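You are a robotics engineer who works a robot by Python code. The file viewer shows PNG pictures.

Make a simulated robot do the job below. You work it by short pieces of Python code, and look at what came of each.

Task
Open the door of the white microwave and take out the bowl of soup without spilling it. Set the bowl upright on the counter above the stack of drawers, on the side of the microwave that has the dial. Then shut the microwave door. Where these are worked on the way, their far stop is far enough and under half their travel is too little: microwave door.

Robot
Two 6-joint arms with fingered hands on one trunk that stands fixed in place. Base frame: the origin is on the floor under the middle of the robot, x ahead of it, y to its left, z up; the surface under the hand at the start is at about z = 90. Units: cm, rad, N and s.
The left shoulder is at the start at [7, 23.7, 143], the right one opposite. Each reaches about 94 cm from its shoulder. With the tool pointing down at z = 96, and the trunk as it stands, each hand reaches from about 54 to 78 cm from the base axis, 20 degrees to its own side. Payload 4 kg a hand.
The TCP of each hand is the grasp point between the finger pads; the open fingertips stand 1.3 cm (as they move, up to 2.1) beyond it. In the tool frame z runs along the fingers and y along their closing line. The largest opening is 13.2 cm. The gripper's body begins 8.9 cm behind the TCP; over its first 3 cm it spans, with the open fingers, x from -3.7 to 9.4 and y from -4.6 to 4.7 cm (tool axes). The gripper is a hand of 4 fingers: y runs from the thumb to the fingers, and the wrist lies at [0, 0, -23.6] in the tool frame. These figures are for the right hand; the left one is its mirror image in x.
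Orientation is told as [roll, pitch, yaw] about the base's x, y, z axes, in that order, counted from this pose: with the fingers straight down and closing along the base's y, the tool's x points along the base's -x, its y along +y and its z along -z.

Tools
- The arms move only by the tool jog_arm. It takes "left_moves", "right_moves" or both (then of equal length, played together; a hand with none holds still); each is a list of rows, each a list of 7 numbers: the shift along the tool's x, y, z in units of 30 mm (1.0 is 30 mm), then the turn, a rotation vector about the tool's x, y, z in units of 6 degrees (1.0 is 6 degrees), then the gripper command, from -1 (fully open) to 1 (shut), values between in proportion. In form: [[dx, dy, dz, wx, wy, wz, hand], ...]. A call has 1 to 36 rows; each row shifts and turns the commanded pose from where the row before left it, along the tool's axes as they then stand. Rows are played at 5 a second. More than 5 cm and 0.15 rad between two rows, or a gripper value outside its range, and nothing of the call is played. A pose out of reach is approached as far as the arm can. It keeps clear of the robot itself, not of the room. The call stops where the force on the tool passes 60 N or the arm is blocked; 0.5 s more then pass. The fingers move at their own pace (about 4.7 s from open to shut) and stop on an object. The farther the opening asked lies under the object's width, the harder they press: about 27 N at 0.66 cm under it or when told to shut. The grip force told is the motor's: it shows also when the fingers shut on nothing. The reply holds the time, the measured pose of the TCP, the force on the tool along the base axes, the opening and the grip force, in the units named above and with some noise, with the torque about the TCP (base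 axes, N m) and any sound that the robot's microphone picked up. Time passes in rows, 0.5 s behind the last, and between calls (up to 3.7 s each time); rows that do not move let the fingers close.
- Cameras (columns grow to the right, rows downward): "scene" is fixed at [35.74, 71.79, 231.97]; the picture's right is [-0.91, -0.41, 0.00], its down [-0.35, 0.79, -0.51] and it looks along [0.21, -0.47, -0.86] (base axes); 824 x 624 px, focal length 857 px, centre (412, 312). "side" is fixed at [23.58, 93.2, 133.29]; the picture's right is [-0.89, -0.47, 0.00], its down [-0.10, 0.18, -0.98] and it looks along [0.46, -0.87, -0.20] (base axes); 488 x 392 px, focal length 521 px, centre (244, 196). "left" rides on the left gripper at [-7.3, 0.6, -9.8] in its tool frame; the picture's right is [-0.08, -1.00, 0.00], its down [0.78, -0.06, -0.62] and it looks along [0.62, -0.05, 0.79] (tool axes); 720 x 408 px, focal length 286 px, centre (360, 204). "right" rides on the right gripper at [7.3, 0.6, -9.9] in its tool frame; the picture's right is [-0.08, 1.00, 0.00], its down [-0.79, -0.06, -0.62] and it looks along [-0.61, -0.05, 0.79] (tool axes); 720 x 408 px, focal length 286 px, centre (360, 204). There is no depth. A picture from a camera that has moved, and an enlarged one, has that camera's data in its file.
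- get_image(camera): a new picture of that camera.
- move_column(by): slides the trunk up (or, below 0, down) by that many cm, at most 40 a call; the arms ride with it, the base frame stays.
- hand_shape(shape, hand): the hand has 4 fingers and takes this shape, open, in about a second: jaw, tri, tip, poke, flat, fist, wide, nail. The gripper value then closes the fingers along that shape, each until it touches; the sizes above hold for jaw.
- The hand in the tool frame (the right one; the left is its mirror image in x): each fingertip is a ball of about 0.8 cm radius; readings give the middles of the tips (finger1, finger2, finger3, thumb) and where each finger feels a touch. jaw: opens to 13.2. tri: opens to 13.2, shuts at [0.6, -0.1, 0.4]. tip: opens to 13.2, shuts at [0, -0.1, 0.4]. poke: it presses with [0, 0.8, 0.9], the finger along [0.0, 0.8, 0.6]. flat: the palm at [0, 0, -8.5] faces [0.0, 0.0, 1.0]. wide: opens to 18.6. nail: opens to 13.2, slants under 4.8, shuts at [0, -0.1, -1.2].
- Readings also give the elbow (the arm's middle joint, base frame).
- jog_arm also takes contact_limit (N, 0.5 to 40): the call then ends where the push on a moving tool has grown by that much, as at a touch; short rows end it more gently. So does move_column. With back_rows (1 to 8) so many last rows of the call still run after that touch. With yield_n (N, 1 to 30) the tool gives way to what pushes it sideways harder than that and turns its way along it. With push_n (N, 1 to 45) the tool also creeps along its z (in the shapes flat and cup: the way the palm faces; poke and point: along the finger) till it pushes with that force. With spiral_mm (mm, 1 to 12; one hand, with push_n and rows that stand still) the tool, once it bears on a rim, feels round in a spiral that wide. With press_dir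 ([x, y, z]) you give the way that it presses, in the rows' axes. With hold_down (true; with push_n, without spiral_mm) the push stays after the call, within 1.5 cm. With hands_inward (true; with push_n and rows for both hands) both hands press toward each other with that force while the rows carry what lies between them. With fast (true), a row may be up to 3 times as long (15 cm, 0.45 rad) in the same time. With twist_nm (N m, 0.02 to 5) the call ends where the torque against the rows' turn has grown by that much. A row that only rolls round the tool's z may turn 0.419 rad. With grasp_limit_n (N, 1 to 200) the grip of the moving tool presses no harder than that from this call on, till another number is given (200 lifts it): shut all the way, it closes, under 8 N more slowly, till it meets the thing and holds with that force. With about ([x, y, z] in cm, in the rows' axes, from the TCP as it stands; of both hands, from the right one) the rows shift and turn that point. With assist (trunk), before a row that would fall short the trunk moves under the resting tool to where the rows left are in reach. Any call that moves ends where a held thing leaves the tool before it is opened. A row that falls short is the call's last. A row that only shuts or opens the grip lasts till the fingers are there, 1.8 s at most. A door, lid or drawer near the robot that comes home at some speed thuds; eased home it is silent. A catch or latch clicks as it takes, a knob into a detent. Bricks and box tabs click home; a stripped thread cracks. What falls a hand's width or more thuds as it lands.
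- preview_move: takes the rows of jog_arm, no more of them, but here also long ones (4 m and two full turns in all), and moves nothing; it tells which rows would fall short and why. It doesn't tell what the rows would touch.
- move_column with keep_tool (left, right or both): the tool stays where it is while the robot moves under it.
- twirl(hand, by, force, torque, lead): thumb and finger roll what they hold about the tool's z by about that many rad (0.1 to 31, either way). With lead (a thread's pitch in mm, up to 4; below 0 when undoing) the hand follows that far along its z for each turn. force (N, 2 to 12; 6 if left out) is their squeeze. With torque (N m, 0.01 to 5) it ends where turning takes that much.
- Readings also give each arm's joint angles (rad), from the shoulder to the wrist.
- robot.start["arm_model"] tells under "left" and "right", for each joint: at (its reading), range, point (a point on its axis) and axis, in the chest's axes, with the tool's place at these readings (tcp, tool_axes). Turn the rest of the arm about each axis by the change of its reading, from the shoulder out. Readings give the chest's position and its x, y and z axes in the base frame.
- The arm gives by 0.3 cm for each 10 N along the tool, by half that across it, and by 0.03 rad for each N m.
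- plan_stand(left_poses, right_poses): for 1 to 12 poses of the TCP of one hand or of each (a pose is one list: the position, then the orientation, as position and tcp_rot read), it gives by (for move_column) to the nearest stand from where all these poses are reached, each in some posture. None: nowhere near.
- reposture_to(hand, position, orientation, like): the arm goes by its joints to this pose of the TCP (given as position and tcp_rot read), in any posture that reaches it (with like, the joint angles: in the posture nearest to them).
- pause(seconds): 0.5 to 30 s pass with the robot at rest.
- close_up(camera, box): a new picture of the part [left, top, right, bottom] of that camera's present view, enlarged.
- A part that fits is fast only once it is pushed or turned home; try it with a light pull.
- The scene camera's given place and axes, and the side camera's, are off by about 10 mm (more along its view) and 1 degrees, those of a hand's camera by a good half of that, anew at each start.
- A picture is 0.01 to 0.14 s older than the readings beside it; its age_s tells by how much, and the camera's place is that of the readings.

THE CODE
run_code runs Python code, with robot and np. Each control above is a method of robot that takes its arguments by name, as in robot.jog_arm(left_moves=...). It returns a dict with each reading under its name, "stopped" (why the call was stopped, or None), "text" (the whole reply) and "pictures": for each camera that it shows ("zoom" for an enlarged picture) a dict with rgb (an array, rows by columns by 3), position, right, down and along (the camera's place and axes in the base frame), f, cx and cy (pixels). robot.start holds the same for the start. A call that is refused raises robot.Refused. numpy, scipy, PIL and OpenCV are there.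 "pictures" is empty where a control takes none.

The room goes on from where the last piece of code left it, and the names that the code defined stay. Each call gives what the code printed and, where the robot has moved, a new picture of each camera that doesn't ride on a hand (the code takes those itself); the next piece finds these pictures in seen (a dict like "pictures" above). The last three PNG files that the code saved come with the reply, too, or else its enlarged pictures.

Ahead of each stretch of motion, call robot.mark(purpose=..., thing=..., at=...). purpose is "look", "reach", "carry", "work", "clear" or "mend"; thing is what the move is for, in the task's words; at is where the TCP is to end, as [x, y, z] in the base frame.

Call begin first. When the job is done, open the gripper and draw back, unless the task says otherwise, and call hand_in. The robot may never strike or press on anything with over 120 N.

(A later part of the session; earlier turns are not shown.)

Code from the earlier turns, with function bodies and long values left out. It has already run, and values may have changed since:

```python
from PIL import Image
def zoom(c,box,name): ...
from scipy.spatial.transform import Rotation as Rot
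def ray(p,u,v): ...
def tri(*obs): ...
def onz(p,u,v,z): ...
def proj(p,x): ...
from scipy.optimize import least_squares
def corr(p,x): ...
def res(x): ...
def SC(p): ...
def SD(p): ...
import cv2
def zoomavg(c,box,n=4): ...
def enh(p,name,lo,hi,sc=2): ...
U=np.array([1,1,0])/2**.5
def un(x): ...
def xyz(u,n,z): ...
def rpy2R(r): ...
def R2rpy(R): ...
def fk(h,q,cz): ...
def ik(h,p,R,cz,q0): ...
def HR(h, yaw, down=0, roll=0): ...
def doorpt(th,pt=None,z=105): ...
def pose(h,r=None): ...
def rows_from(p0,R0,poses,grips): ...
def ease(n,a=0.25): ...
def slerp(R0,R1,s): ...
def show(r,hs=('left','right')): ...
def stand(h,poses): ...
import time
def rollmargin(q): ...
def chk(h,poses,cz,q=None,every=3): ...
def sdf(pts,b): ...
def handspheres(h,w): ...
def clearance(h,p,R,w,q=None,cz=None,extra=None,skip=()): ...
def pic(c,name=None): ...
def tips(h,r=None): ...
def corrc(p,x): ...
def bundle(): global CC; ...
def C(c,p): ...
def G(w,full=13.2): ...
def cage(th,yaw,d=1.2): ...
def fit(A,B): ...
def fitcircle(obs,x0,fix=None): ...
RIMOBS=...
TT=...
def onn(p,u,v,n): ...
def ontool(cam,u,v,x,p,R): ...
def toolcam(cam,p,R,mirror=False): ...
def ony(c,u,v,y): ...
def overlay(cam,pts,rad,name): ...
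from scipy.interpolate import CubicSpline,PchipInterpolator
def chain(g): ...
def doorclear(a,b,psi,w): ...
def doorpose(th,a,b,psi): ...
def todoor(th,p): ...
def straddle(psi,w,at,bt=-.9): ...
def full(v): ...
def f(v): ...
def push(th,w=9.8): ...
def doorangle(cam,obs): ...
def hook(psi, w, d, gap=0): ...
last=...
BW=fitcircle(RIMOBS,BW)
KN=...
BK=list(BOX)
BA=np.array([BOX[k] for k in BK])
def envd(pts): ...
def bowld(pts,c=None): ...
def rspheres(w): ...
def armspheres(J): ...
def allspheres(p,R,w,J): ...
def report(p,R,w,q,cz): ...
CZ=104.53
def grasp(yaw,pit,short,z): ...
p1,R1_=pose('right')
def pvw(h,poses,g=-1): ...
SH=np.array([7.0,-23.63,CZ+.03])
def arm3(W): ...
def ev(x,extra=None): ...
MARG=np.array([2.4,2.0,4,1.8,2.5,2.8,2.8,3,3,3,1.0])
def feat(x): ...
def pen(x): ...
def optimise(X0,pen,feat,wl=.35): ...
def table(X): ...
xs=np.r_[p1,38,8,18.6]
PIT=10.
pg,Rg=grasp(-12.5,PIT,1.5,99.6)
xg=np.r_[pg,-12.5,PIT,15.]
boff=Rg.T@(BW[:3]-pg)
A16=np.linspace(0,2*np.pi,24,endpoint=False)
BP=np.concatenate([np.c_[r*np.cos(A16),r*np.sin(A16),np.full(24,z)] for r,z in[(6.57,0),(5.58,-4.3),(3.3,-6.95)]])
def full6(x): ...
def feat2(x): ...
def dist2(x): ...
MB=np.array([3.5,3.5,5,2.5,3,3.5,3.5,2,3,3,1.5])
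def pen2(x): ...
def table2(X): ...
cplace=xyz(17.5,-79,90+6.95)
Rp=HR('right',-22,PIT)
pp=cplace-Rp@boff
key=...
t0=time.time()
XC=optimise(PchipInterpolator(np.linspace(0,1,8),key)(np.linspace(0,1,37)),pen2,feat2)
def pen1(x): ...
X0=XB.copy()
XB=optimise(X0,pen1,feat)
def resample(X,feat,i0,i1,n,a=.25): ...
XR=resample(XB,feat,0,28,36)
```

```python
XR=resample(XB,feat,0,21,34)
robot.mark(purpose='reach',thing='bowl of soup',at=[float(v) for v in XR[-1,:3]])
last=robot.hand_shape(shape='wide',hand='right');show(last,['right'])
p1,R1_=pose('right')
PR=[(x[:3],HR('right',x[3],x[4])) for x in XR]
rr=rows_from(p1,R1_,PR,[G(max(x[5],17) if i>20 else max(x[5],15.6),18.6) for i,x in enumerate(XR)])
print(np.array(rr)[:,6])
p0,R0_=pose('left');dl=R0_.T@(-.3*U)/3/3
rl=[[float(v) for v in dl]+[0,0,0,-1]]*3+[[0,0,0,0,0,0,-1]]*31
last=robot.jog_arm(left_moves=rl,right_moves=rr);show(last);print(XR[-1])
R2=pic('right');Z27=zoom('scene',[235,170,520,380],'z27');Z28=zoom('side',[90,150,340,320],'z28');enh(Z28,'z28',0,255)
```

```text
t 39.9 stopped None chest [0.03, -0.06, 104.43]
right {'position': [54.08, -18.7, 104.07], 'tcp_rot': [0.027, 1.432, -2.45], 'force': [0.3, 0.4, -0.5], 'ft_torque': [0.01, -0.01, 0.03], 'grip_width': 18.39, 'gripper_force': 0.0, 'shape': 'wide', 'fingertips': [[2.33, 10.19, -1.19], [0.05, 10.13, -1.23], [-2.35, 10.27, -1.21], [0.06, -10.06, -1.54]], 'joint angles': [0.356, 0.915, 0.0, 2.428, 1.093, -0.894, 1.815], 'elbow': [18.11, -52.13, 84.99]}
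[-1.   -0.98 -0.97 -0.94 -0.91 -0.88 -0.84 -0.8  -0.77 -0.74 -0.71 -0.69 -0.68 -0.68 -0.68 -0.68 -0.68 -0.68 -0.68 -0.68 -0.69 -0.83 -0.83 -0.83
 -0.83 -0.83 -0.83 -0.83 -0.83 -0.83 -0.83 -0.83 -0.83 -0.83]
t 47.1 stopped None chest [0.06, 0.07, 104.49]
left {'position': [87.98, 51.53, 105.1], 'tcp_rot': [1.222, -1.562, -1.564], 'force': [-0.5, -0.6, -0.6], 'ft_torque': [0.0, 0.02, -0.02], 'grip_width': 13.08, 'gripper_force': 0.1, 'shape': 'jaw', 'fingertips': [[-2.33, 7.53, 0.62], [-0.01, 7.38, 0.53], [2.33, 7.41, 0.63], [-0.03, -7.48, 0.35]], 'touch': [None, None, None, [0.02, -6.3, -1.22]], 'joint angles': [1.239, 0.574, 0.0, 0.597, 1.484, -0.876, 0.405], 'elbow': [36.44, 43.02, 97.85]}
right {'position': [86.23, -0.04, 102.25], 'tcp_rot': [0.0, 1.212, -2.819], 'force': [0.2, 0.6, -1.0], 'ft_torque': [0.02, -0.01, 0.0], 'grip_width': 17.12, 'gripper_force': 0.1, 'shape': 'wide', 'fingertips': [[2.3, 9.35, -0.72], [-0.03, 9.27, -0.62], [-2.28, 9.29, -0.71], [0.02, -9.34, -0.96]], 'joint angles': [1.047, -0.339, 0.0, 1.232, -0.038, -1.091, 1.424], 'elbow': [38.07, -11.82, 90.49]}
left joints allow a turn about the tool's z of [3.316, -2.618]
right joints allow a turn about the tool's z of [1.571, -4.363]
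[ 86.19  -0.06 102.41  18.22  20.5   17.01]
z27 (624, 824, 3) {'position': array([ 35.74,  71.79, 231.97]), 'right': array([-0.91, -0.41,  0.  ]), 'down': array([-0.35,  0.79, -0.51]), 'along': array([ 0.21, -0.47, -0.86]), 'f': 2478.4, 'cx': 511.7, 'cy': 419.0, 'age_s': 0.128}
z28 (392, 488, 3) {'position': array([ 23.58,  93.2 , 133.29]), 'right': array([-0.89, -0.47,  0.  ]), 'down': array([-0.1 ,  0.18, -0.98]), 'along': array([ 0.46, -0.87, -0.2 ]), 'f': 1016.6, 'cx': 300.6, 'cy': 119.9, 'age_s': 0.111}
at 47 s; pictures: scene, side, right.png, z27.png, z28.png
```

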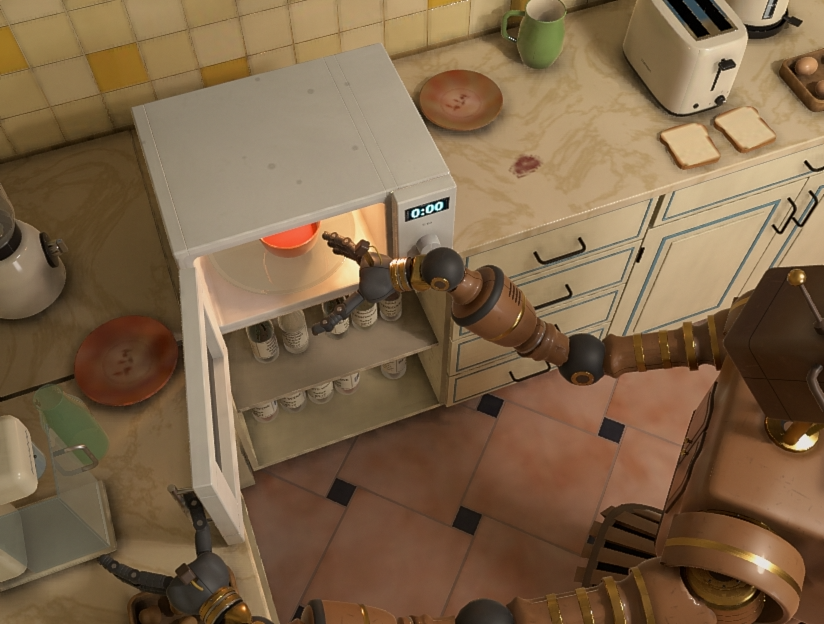

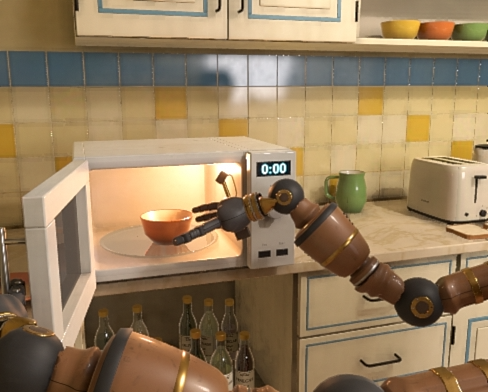

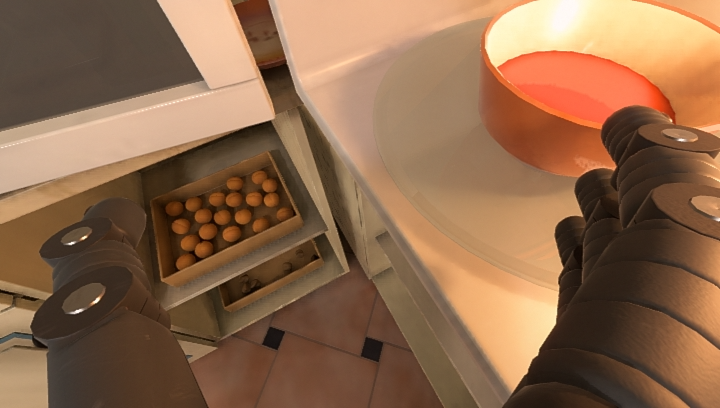

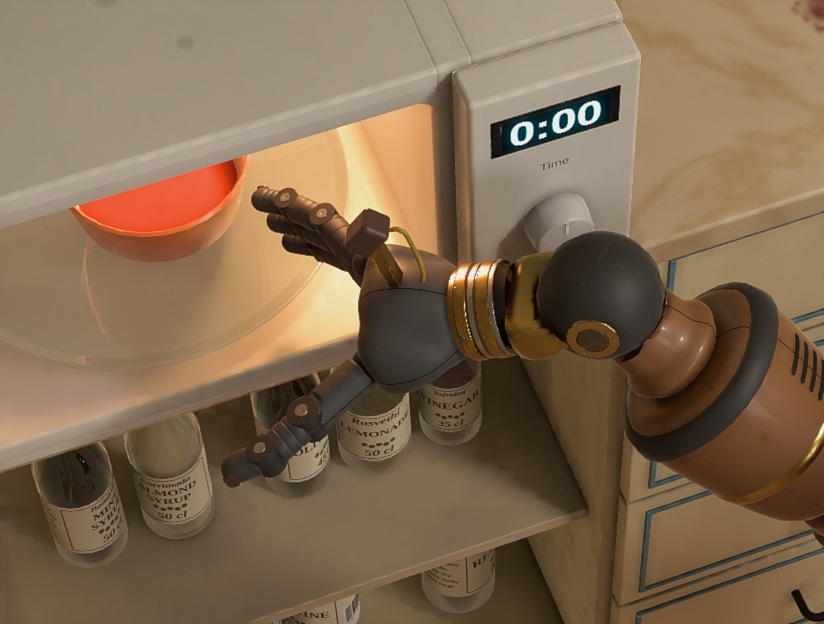

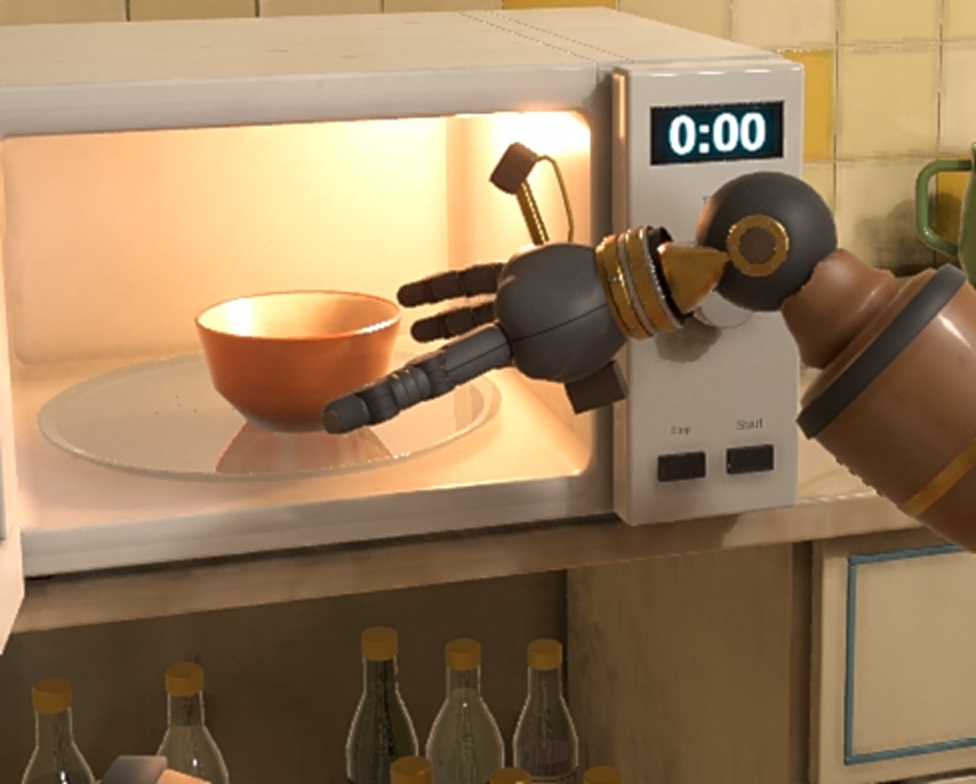

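```python
cr2=C('right',R2)
def circ(c,r):
    a=np.linspace(0,2*np.pi,60);return np.c_[c[0]+r*np.cos(a),c[1]+r*np.sin(a),np.full(60,c[2])]
def ov(cam,pts,name,sc=1.5,extra=None):
    im=cv2.resize(cam['rgb'],None,fx=sc,fy=sc,interpolation=cv2.INTER_CUBIC)
    for w in pts:
        if (w-cam['position'])@cam['along']>0:
            uv=proj(cam,w)*sc;cv2.circle(im,(int(round(uv[0])),int(round(uv[1]))),1,(0,255,0),-1)
    for w in (extra if extra is not None else []):
        uv=proj(cam,w)*sc;cv2.circle(im,(int(round(uv[0])),int(round(uv[1]))),int(.8*sc*cam['f']/((w-cam['position'])@cam['along'])),(0,255,255),1)
    Image.fromarray(im).save(name+'.png')
ov(cr2,np.r_[circ(BW,BW[3]),circ(TT,TT[3]),circ([BW[0],BW[1],KN[0]],KN[1])],'o2',extra=tips('right'))
ov(C('scene',Z27),circ(BW,BW[3]),'o3',1,tips('right'));ov(C('side',Z28),circ(BW,BW[3]),'o4',2,tips('right'))
```

```text
at 47 s; pictures: o2.png, o3.png, o4.png
```

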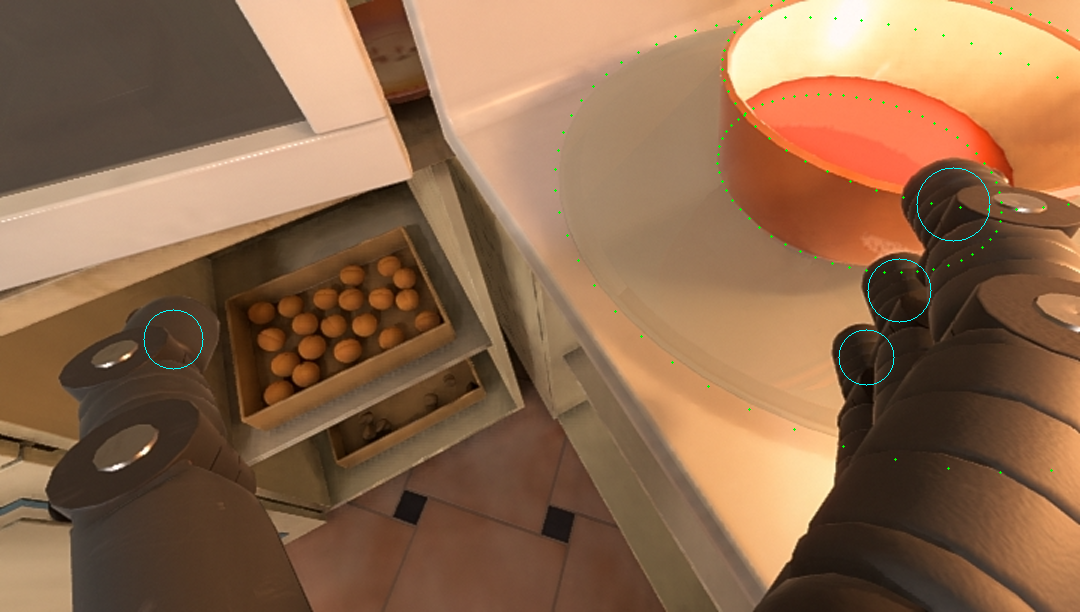

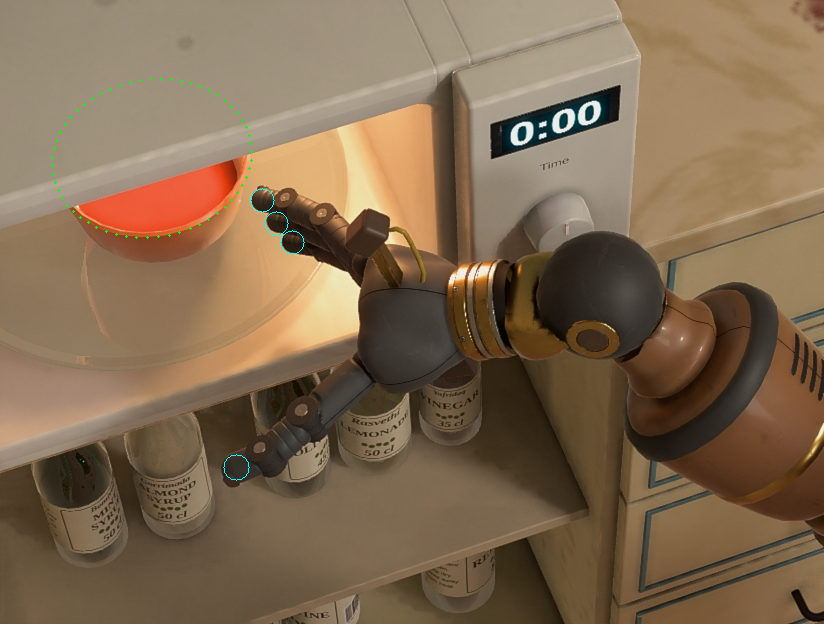

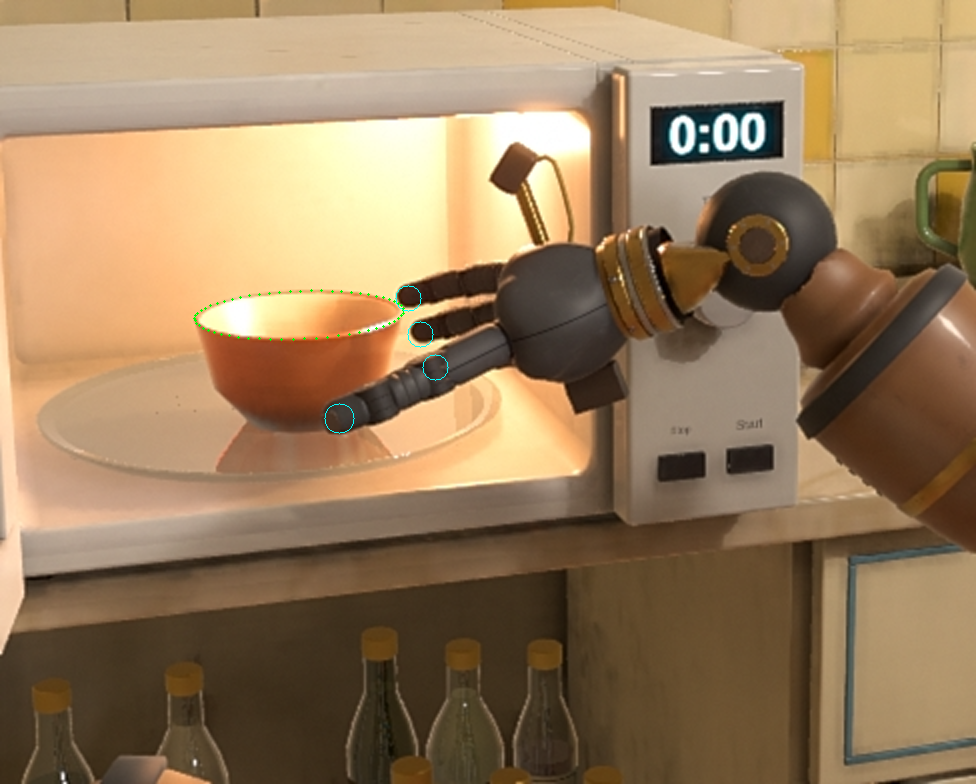

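```python
XR2=resample(XB,feat,21,28,22,.15)
p1,R1_=pose('right');p1=(p1+XR[-1,:3])/2
PR=[(x[:3],HR('right',x[3],x[4])) for x in XR2]
rr=rows_from(p1,R1_,PR,[G(x[5],18.6) for x in XR2])
pv=robot.preview_move(right_moves=rr)['text'];print(pv)
if pv.startswith('every'):
    robot.mark(purpose='reach',thing='bowl of soup',at=[float(v) for v in pg])
    last=robot.jog_arm(right_moves=rr,contact_limit=5);show(last,['right']);print(XR2[-1])
    R3=pic('right');Z29=zoom('scene',[235,170,520,380],'z29');Z30=zoom('side',[120,160,330,290],'z30');enh(Z30,'z30',0,255)
```

```text
every row is in reach
right fingertips at the last pose, as now bent (base frame): [[94.7, -19.3, 102.0], [94.4, -19.2, 99.7], [94.0, -19.2, 97.4], [98.3, -1.0, 99.7]]
t 54.6 stopped None chest [0.07, 0.07, 104.49]
right {'position': [97.06, -10.3, 99.53], 'tcp_rot': [0.005, 1.393, 2.921], 'force': [-0.3, -0.1, -0.2], 'ft_torque': [-0.01, 0.01, 0.05], 'grip_width': 15.29, 'gripper_force': 0.1, 'shape': 'wide', 'fingertips': [[2.3, 8.27, -0.01], [-0.06, 8.35, -0.01], [-2.29, 8.29, -0.06], [0.0, -8.53, -0.19]], 'joint angles': [1.37, -0.274, 0.0, 0.375, -0.998, -0.602, 2.512], 'elbow': [41.44, -13.9, 100.77]}
right joints allow a turn about the tool's z of [0.524, -5.411]
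[ 97.17 -10.27  99.6  -12.5   10.    15.  ]
z29 (624, 824, 3) {'position': array([ 35.74,  71.79, 231.97]), 'right': array([-0.91, -0.41,  0.  ]), 'down': array([-0.35,  0.79, -0.51]), 'along': array([ 0.21, -0.47, -0.86]), 'f': 2478.4, 'cx': 511.7, 'cy': 419.0, 'age_s': 0.102}
z30 (392, 488, 3) {'position': array([ 23.58,  93.2 , 133.29]), 'right': array([-0.89, -0.47,  0.  ]), 'down': array([-0.1 ,  0.18, -0.98]), 'along': array([ 0.46, -0.87, -0.2 ]), 'f': 1210.2, 'cx': 288.2, 'cy': 128.6, 'age_s': 0.118}
at 55 s; pictures: scene, side, right.png, z29.png, z30.png
```

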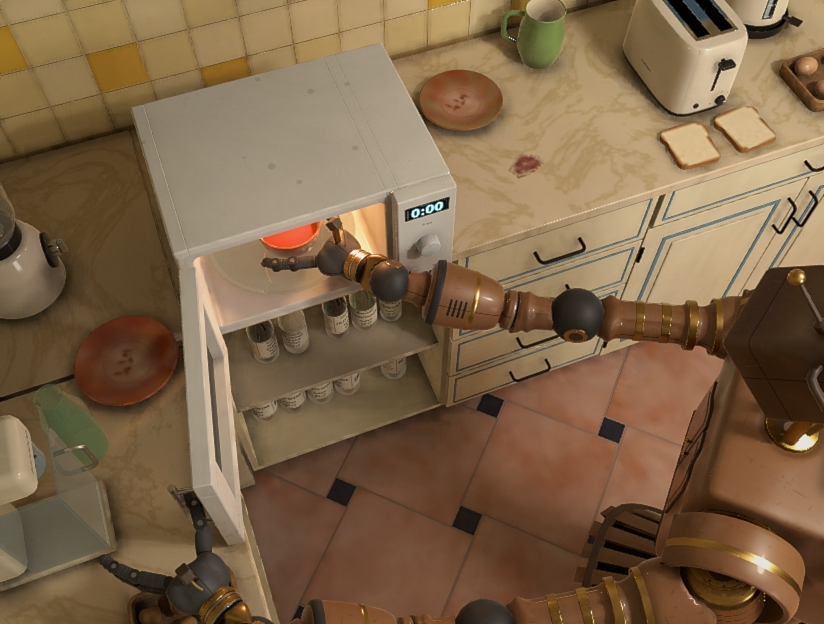

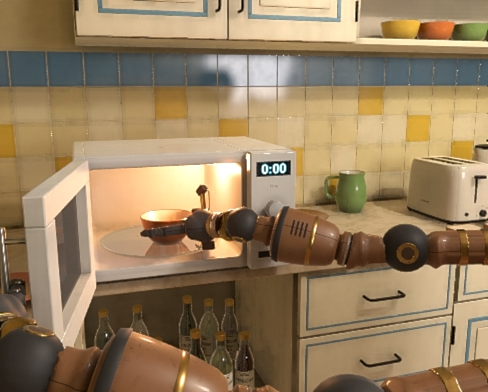

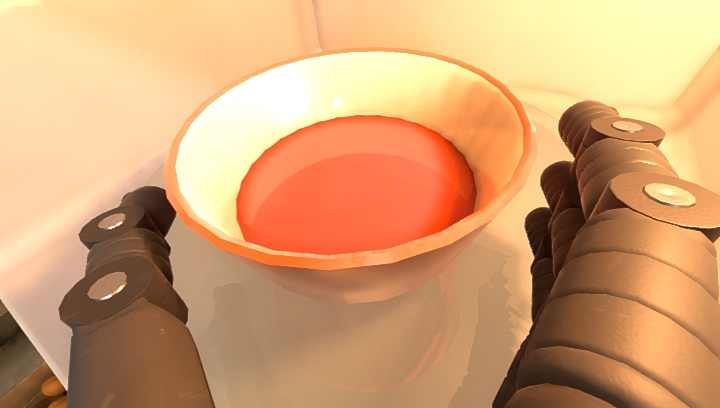

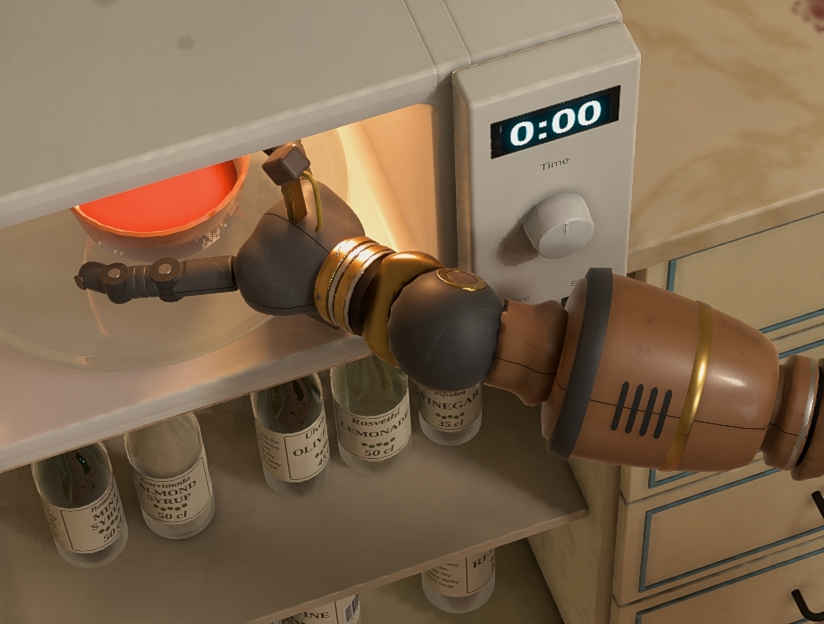

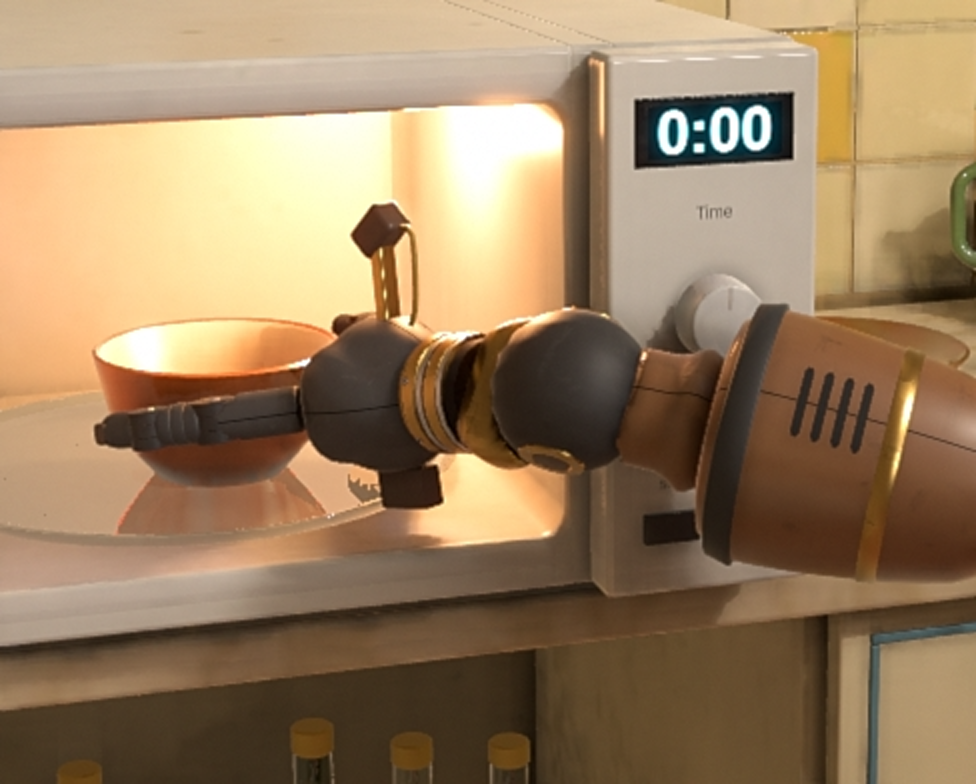

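```python
cr3=C('right',R3)
rim3=[(164,183),(178,133),(230,86),(300,58),(375,47),(450,58),(505,88),(531,135),(520,190),(470,233),(400,261),(330,270),(260,261),(195,228)]
B3=fitcircle([(cr3,rim3),(cr2,[(481,44),(490,72),(520,97),(560,117),(600,129),(500,13),(690,13),(718,29)])],BW)
B4=fitcircle(RIMOBS+[(cr3,rim3)],BW)
p1,R1_=pose('right')
print(R1_.T@(B3[:3]-p1),R1_.T@(B4[:3]-p1),boff)
SO=fitcircle([(cr3,[(236,205),(255,160),(310,124),(370,115),(430,129),(465,160),(477,195)])],[99,5.3],B4[:2])
for dz in(.2,.3):print(dz,robot.preview_move(right_moves=[[0,0,dz/3,0,0,0,-.6]])['text'])
```

```text
[ 98.93 -10.58 102.1    6.53] [-0.04  0.03  0.03  0.01 -0.07 -0.05  0.02  0.11 -0.04 -0.03 -0.04 -0.04  0.01  0.09 -0.01 -0.08  0.01  0.03  0.05  0.03 -0.08  0.02]
[ 98.71 -10.57 102.27   6.47] [-0.06 -0.12 -0.09 -0.07 -0.09 -0.07 -0.08 -0.1  -0.08  0.09 -0.1  -0.17 -0.2  -0.23 -0.18 -0.15 -0.26 -0.1  -0.02 -0.01  0.    0.13 -0.05 -0.02
 -0.04 -0.04 -0.04 -0.06 -0.04 -0.11 -0.13 -0.16 -0.1  -0.07 -0.05 -0.    0.06  0.12  0.09  0.06 -0.01  0.03  0.13  0.27  0.1   0.09  0.05  0.04
  0.1   0.18]
[ 2.86 -0.14  1.41] [ 2.99 -0.1   1.16] [2.93 0.   1.01]
[99.05  5.31] [ 0.   -0.02 -0.02  0.    0.    0.05 -0.02]
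0.2 every row is in reach
right fingertips at the last pose, as now bent (base frame): [[95.8, -18.5, 101.8], [95.4, -18.5, 99.5], [95.1, -18.4, 97.3], [98.9, -2.0, 99.6]]
0.3 every row is in reach
right fingertips at the last pose, as now bent (base frame): [[95.9, -18.6, 101.8], [95.5, -18.5, 99.5], [95.1, -18.4, 97.3], [99.0, -2.0, 99.6]]
at 55 s; pictures: scene, side
```

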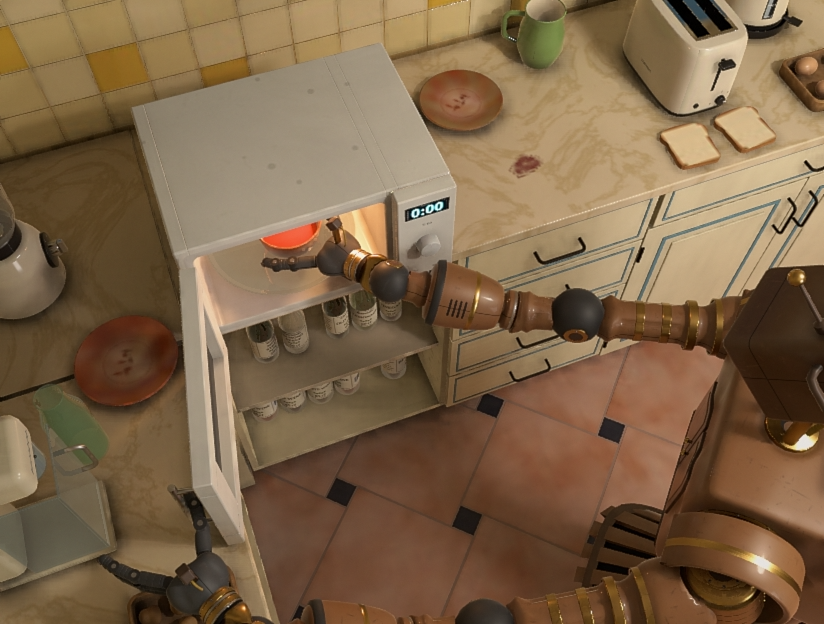

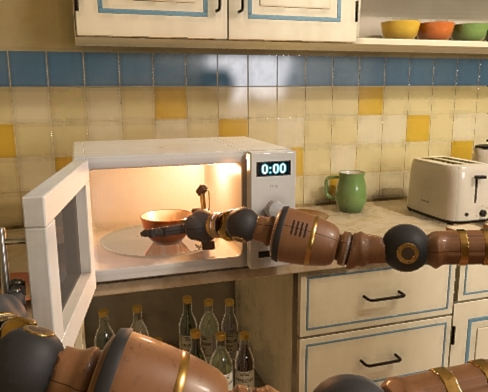

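```python
rr=[[0,0,.05/3,0,0,0,G(w,18.6)] for w in(14.5,14,13.5,13,12.5)]+[[0,0,0,0,0,0,1]]*2
last=robot.jog_arm(right_moves=rr,grasp_limit_n=18);show(last,['right'])
R4=pic('right');Z31=zoom('side',[120,180,250,270],'z31');enh(Z31,'z31',0,255)
```

```text
t 57.7 stopped None chest [0.07, 0.06, 104.49]
right {'position': [97.33, -10.39, 99.47], 'tcp_rot': [-0.014, 1.392, 2.903], 'force': [1.1, 0.0, 1.4], 'mean force': [0.64, 0.7, 0.21], 'ft_torque': [0.1, -0.05, -0.02], 'grip_width': 11.71, 'gripper_force': 17.6, 'shape': 'wide', 'fingertips': [[2.35, 6.77, 0.66], [0.02, 6.34, 0.79], [-2.3, 5.74, 0.8], [0.04, -6.3, 0.62]], 'touch': [[2.36, 6.42, -0.79], [0.09, 5.77, 0.04], [-1.95, 5.17, 0.35], [0.15, -5.67, 0.58]], 'joint angles': [1.393, -0.269, 0.0, 0.33, -1.019, -0.586, 2.548], 'elbow': [41.26, -13.8, 101.47]}
right joints allow a turn about the tool's z of [0.349, -5.76]
z31 (392, 488, 3) {'position': array([ 23.58,  93.2 , 133.29]), 'right': array([-0.89, -0.47,  0.  ]), 'down': array([-0.1 ,  0.18, -0.98]), 'along': array([ 0.46, -0.87, -0.2 ]), 'f': 1955.0, 'cx': 465.5, 'cy': 87.1, 'age_s': 0.131}
at 58 s; pictures: scene, side, right.png, z31.png
```

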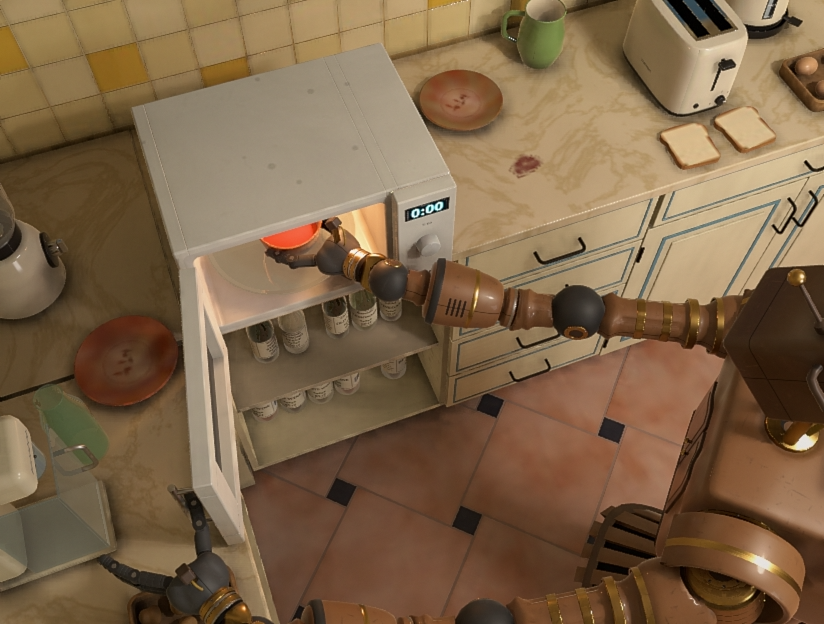

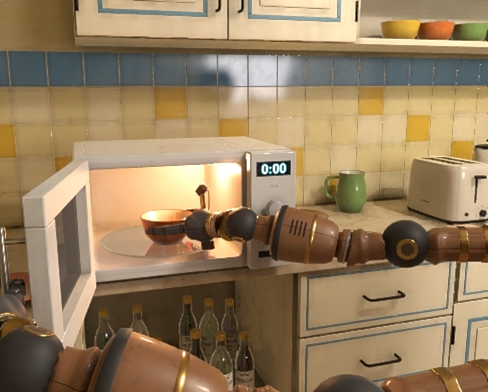

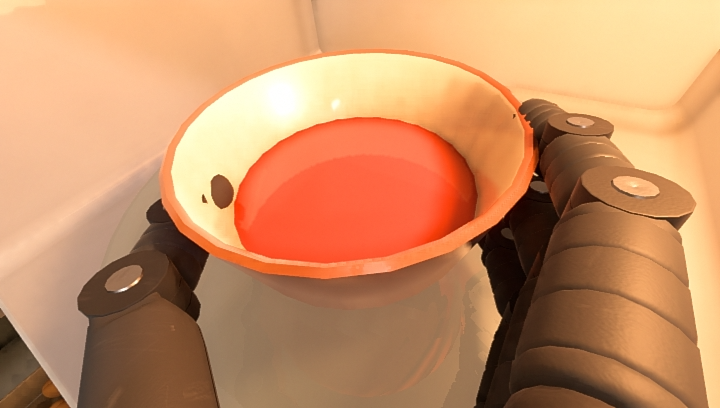

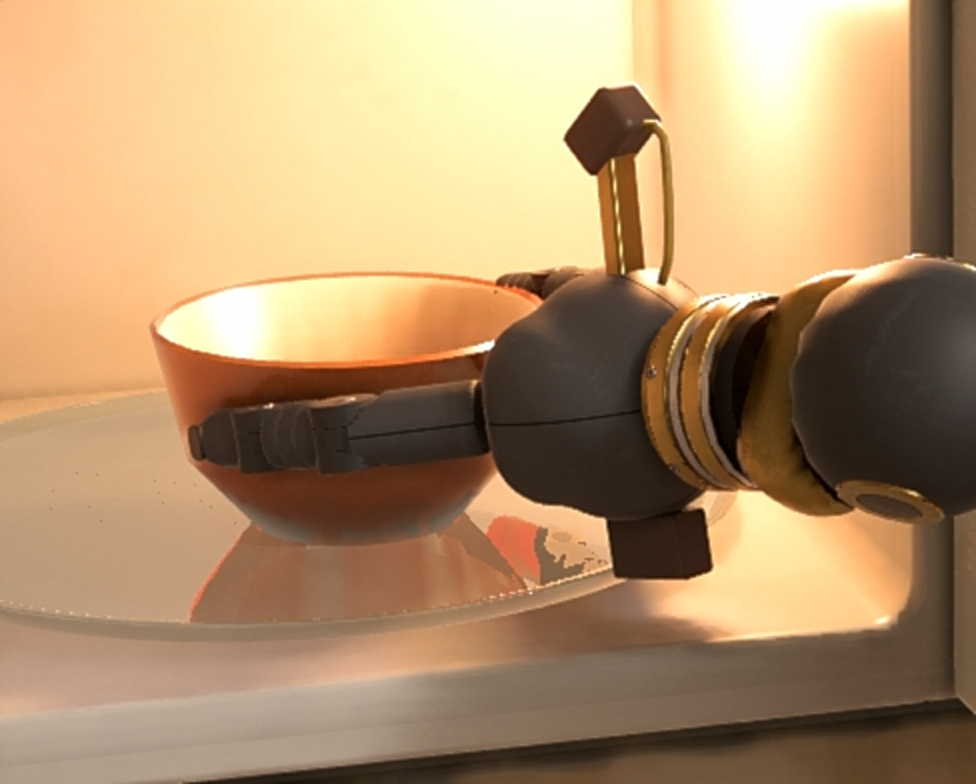

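```python
p1,R1_=pose('right');pgr,Rgr=p1.copy(),R1_.copy()
tg=XC[0,:3]+[-.1,.15,.1];Rt=HR('right',XC[0,3],PIT)
PR=[(p1+(tg-p1)*s,slerp(R1_,Rt,s)) for s in ease(7,.4)]
robot.mark(purpose='carry',thing='bowl of soup',at=[float(v) for v in pp])
last=robot.jog_arm(right_moves=rows_from(p1,R1_,PR,1));show(last,['right'])
R5=pic('right');Z32=zoom('side',[120,180,250,270],'z32');enh(Z32,'z32',0,255)
```

```text
t 59.6 stopped None chest [0.11, 0.06, 104.49]
right {'position': [96.62, -9.87, 101.71], 'tcp_rot': [0.017, 1.395, 2.932], 'force': [-0.7, 0.7, -5.5], 'ft_torque': [-0.01, 0.09, -0.02], 'grip_width': 11.58, 'gripper_force': 18.3, 'shape': 'wide', 'fingertips': [[2.35, 6.77, 0.66], [-0.01, 6.28, 0.58], [-2.3, 5.74, 0.8], [0.01, -6.18, 0.6]], 'touch': [[2.42, 6.33, -0.66], [0.04, 5.78, -0.04], [-1.91, 5.3, 0.27], [0.28, -5.47, 0.75]], 'joint angles': [1.368, -0.284, 0.0, 0.442, -0.946, -0.642, 2.436], 'elbow': [41.23, -13.43, 100.56]}
right joints allow a turn about the tool's z of [0.524, -5.411]
z32 (392, 488, 3) {'position': array([ 23.58,  93.2 , 133.29]), 'right': array([-0.89, -0.47,  0.  ]), 'down': array([-0.1 ,  0.18, -0.98]), 'along': array([ 0.46, -0.87, -0.2 ]), 'f': 1955.0, 'cx': 465.5, 'cy': 87.1, 'age_s': 0.113}
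at 60 s; pictures: scene, side, right.png, z32.png
```

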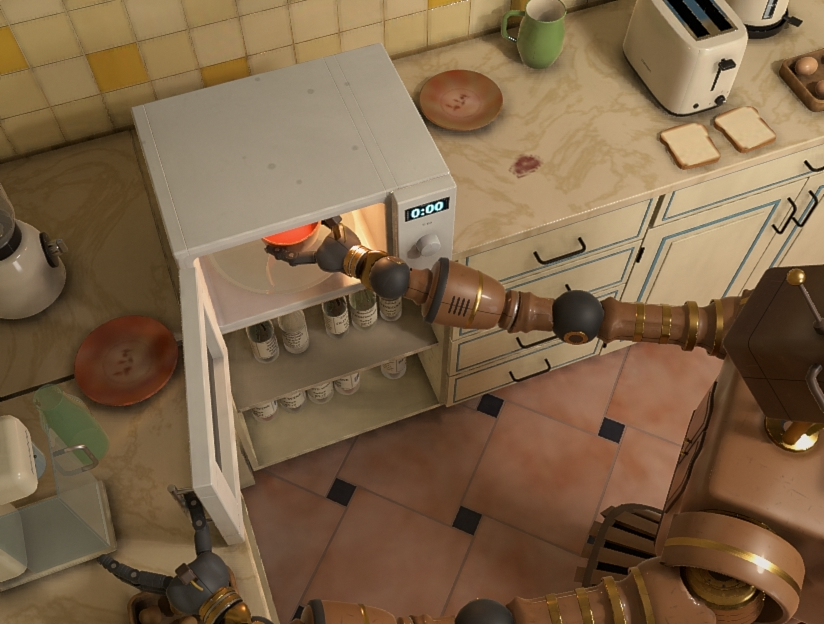

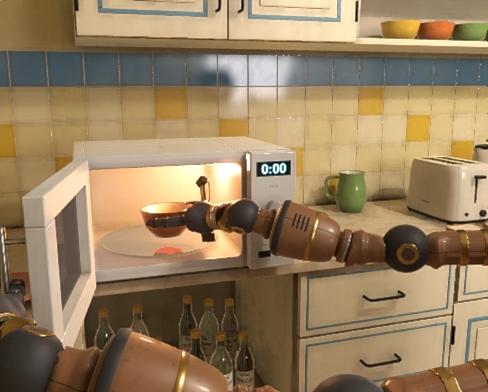

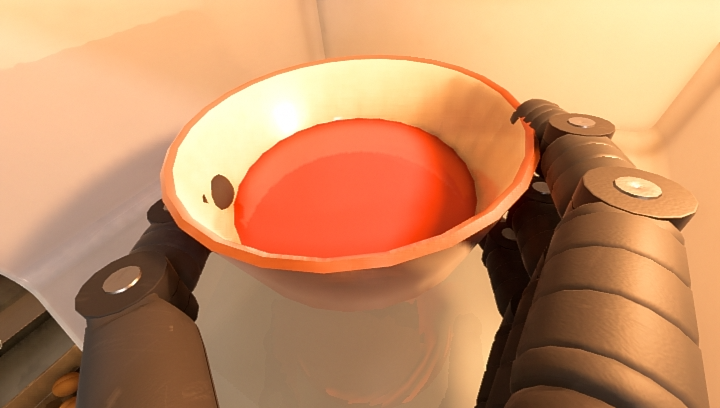

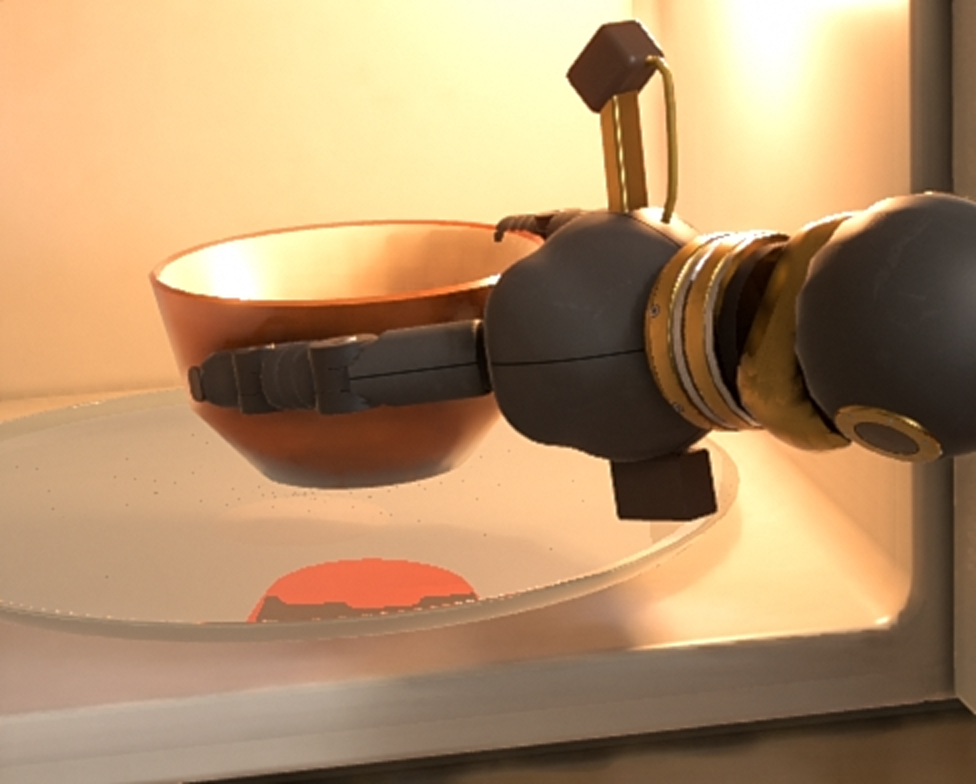

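```python
r=robot.get_image(camera='right');R6=r['pictures']['right'];print(r.get('time_s'));Image.fromarray(R6['rgb']).save('right.png')
def fittilt(obs,c0,rad=6.53):
    a=np.linspace(0,2*np.pi,1441);base=np.c_[rad*np.cos(a),rad*np.sin(a),0*a]
    def f(x):
        pts=base@Rot.from_rotvec([x[3]-1,x[4]-1,0]).as_matrix().T+x[:3];r=[]
        for p,uvs in obs:
            d=pts-p['position'];z=d@p['along'];uv=np.c_[p['cx']+p['f']*(d@p['right'])/z,p['cy']+p['f']*(d@p['down'])/z].astype(np.float32)
            for q in uvs:r.append(cv2.pointPolygonTest(uv,(float(q[0]),float(q[1])),True)*z.mean()/p['f'])
        return np.array(r)
    s=least_squares(f,np.r_[c0,1,1],diff_step=1e-4);return s.x[:3],np.degrees(s.x[3:]-1),np.abs(s.fun).max()
print(fittilt([(cr3,rim3)],BW[:3]))
print(fittilt([(C('right',R4),[(160,187),(176,135),(230,87),(300,59),(375,49),(450,60),(505,87),(537,150),(525,196),(470,240),(400,268),(330,279),(260,271),(190,234)])],BW[:3]))
print(fittilt([(C('right',R5),[(160,186),(177,137),(230,92),(300,65),(375,55),(450,65),(505,92),(536,150),(525,194),(470,236),(400,263),(330,273),(260,266),(190,232)])],BW[:3]+[0,0,2]))
print(np.abs(cv2.GaussianBlur(R6['rgb'],(5,5),0).astype(int)-cv2.GaussianBlur(R5['rgb'],(5,5),0)).max())
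for im in(R4,R5,R6):print(im['rgb'][45:64,370:380,2].mean(1).round(),im['rgb'][252:284,325:335,1].mean(1).round())
```

```text
None
(array([ 98.96, -10.59, 102.07]), array([ 0.04, -0.52]), np.float64(0.0895354205313739))
(array([ 99.  , -10.87, 102.  ]), array([ 0.05, -0.08]), np.float64(0.08638814010704965))
(array([ 98.29, -10.18, 104.12]), array([0.44, 1.77]), np.float64(0.10259236411959377))
4
[114. 113. 110. 106.  84.  80.  80.  90. 172. 184. 184. 185. 184. 185. 182. 182. 183. 182. 181.] [ 87.  86.  85.  84.  84.  83.  82.  81.  81.  81.  93. 141. 155. 153. 150. 132. 120. 121. 120. 121. 120. 121. 121. 120. 122. 125. 104.  82.  86.
  89.  89.  89.]
[116. 115. 116. 115. 115. 115. 114. 114. 113. 110.  89.  86.  86.  98. 182. 190. 190. 190. 189.] [ 86.  85.  85.  84.  83.  94. 126. 135. 136. 131. 124. 124. 122. 122. 121. 121. 121. 120. 120. 122. 116.  72.  72.  78.  77.  78.  77.  78.  79.
  79.  78.  78.]
[117. 117. 117. 117. 116. 116. 116. 116. 115. 112.  89.  86.  87.  98. 183. 192. 192. 192. 192.] [ 86.  86.  85.  85.  85.  96. 126. 136. 137. 132. 125. 126. 124. 123. 122. 122. 122. 122. 121. 123. 117.  73.  74.  78.  78.  79.  78.  79.  80.
  80.  78.  78.]
at 60 s; pictures: right.png
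```

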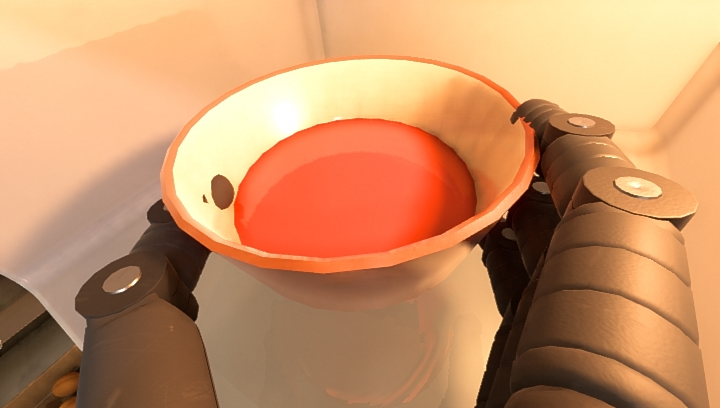

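```python
def segment(X,i0,i1,n,a=.2):
    XS=resample(X,feat2,i0,i1,n,a);p,R=pose('right');off=p-X[i0,:3]
    PR=[(x[:3]+off*max(0,1-(i+1)/10),HR('right',x[3],PIT)) for i,x in enumerate(XS)]
    return rows_from(p,R,PR,1),XS
def rimcheck(im):
    g=np.abs(np.diff(im['rgb'][40:100,365:385,2].astype(float).mean(1)));return 40+int(g.argmax())
rr,XS=segment(XC,0,15,30)
pv=robot.preview_move(right_moves=rr)['text'];print(pv)
print(pvw('right',[(x[:3],HR('right',x[3],PIT)) for x in XC[1:]],1))
if pv.startswith('every'):
    last=robot.jog_arm(right_moves=rr);show(last,['right']);print(XS[-1])
    R7=pic('right');print(rimcheck(R6),rimcheck(R7))
```

```text
every row is in reach
right fingertips at the last pose, as now bent (base frame): [[73.1, -4.9, 110.8], [72.5, -4.9, 108.6], [71.9, -4.6, 106.3], [62.8, 3.0, 108.5]]
every row is in reach
right fingertips at the last pose, as now bent (base frame): [[65.5, -49.6, 99.4], [65.3, -49.0, 97.1], [65.3, -48.4, 94.8], [69.9, -37.4, 97.1]]
t 66.0 stopped None chest [0.1, 0.05, 104.49]
right {'position': [67.2, -1.3, 108.58], 'tcp_rot': [0.026, 1.396, -2.223], 'force': [0.2, 0.6, -4.4], 'ft_torque': [-0.05, 0.05, -0.02], 'grip_width': 11.51, 'gripper_force': 18.3, 'shape': 'wide', 'fingertips': [[2.35, 6.77, 0.66], [0.02, 6.28, 0.69], [-2.3, 5.74, 0.8], [0.01, -6.18, 0.6]], 'touch': [[2.47, 6.37, -0.73], [0.13, 5.87, -0.02], [-1.87, 5.2, 0.37], [0.17, -5.56, 0.59]], 'joint angles': [0.838, -0.148, 0.0, 1.873, 0.742, -1.503, 1.203], 'elbow': [35.29, -18.28, 83.26]}
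right joints allow a turn about the tool's z of [1.745, -4.189]
[ 67.18  -1.36 108.74  50.88]
58 59
at 66 s; pictures: scene, side, right.png
```

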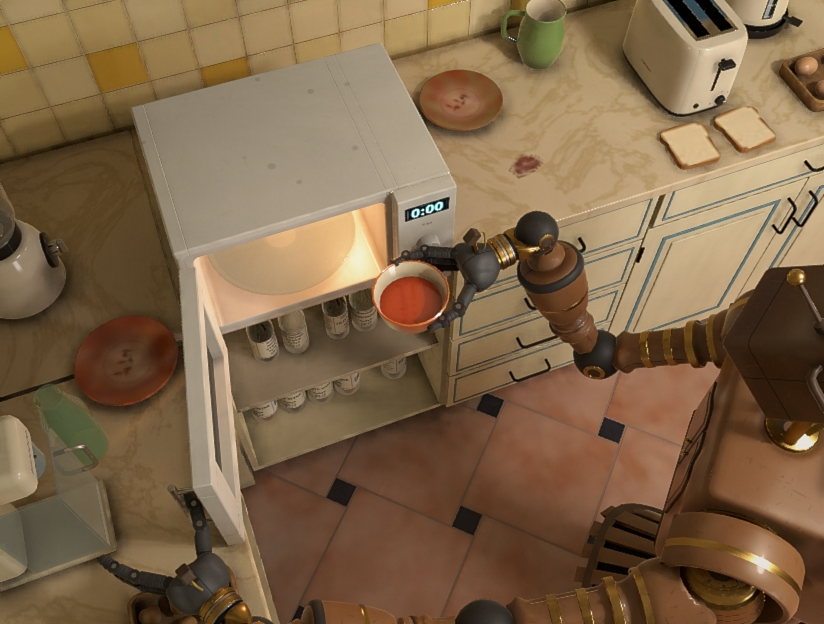

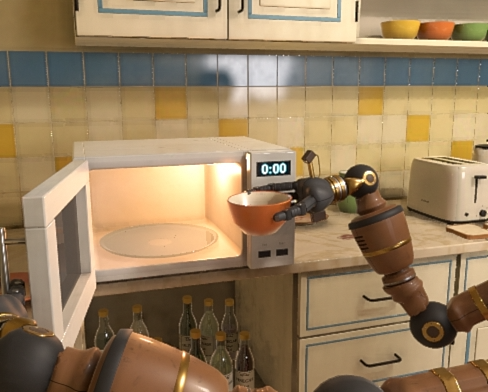

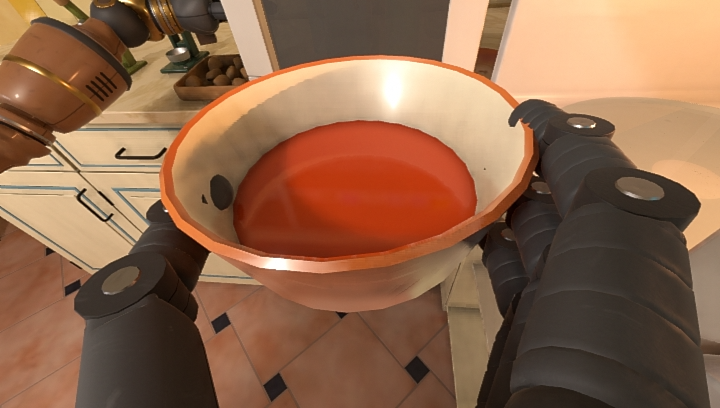

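```python
rr,XS=segment(XC,15,36,32)
pv=robot.preview_move(right_moves=rr)['text'];print(pv)
if pv.startswith('every'):
    last=robot.jog_arm(right_moves=rr);show(last,['right']);print(XS[-1])
    R8=pic('right');print(rimcheck(R8));Z33=zoom('side',[280,170,450,290],'z33');enh(Z33,'z33',0,255)
```

```text
every row is in reach
right fingertips at the last pose, as now bent (base frame): [[65.2, -49.7, 99.4], [65.1, -49.1, 97.1], [65.1, -48.4, 94.8], [69.8, -37.5, 97.1]]
t 72.9 stopped None chest [0.09, 0.02, 104.49]
right {'position': [66.96, -43.06, 97.22], 'tcp_rot': [-0.037, 1.396, 2.722], 'force': [0.2, 0.1, -4.2], 'ft_torque': [-0.01, 0.07, 0.01], 'grip_width': 11.18, 'gripper_force': 18.0, 'shape': 'wide', 'fingertips': [[2.31, 6.74, 0.49], [0.07, 6.16, 0.73], [-2.26, 5.63, 0.69], [0.11, -6.29, 0.47]], 'touch': [[2.45, 6.23, -0.63], [0.03, 5.68, -0.04], [-1.81, 5.22, 0.3], [0.22, -5.59, 0.66]], 'joint angles': [0.401, 0.539, 0.0, 2.114, -0.054, -1.227, 2.107], 'elbow': [22.07, -41.99, 77.36]}
right joints allow a turn about the tool's z of [0.873, -5.061]
[ 66.85 -42.93  97.24 -22.  ]
60
z33 (392, 488, 3) {'position': array([ 23.58,  93.2 , 133.29]), 'right': array([-0.89, -0.47,  0.  ]), 'down': array([-0.1 ,  0.18, -0.98]), 'along': array([ 0.46, -0.87, -0.2 ]), 'f': 1495.0, 'cx': -103.3, 'cy': 98.4, 'age_s': 0.108}
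at 73 s; pictures: scene, side, right.png, z33.png
```

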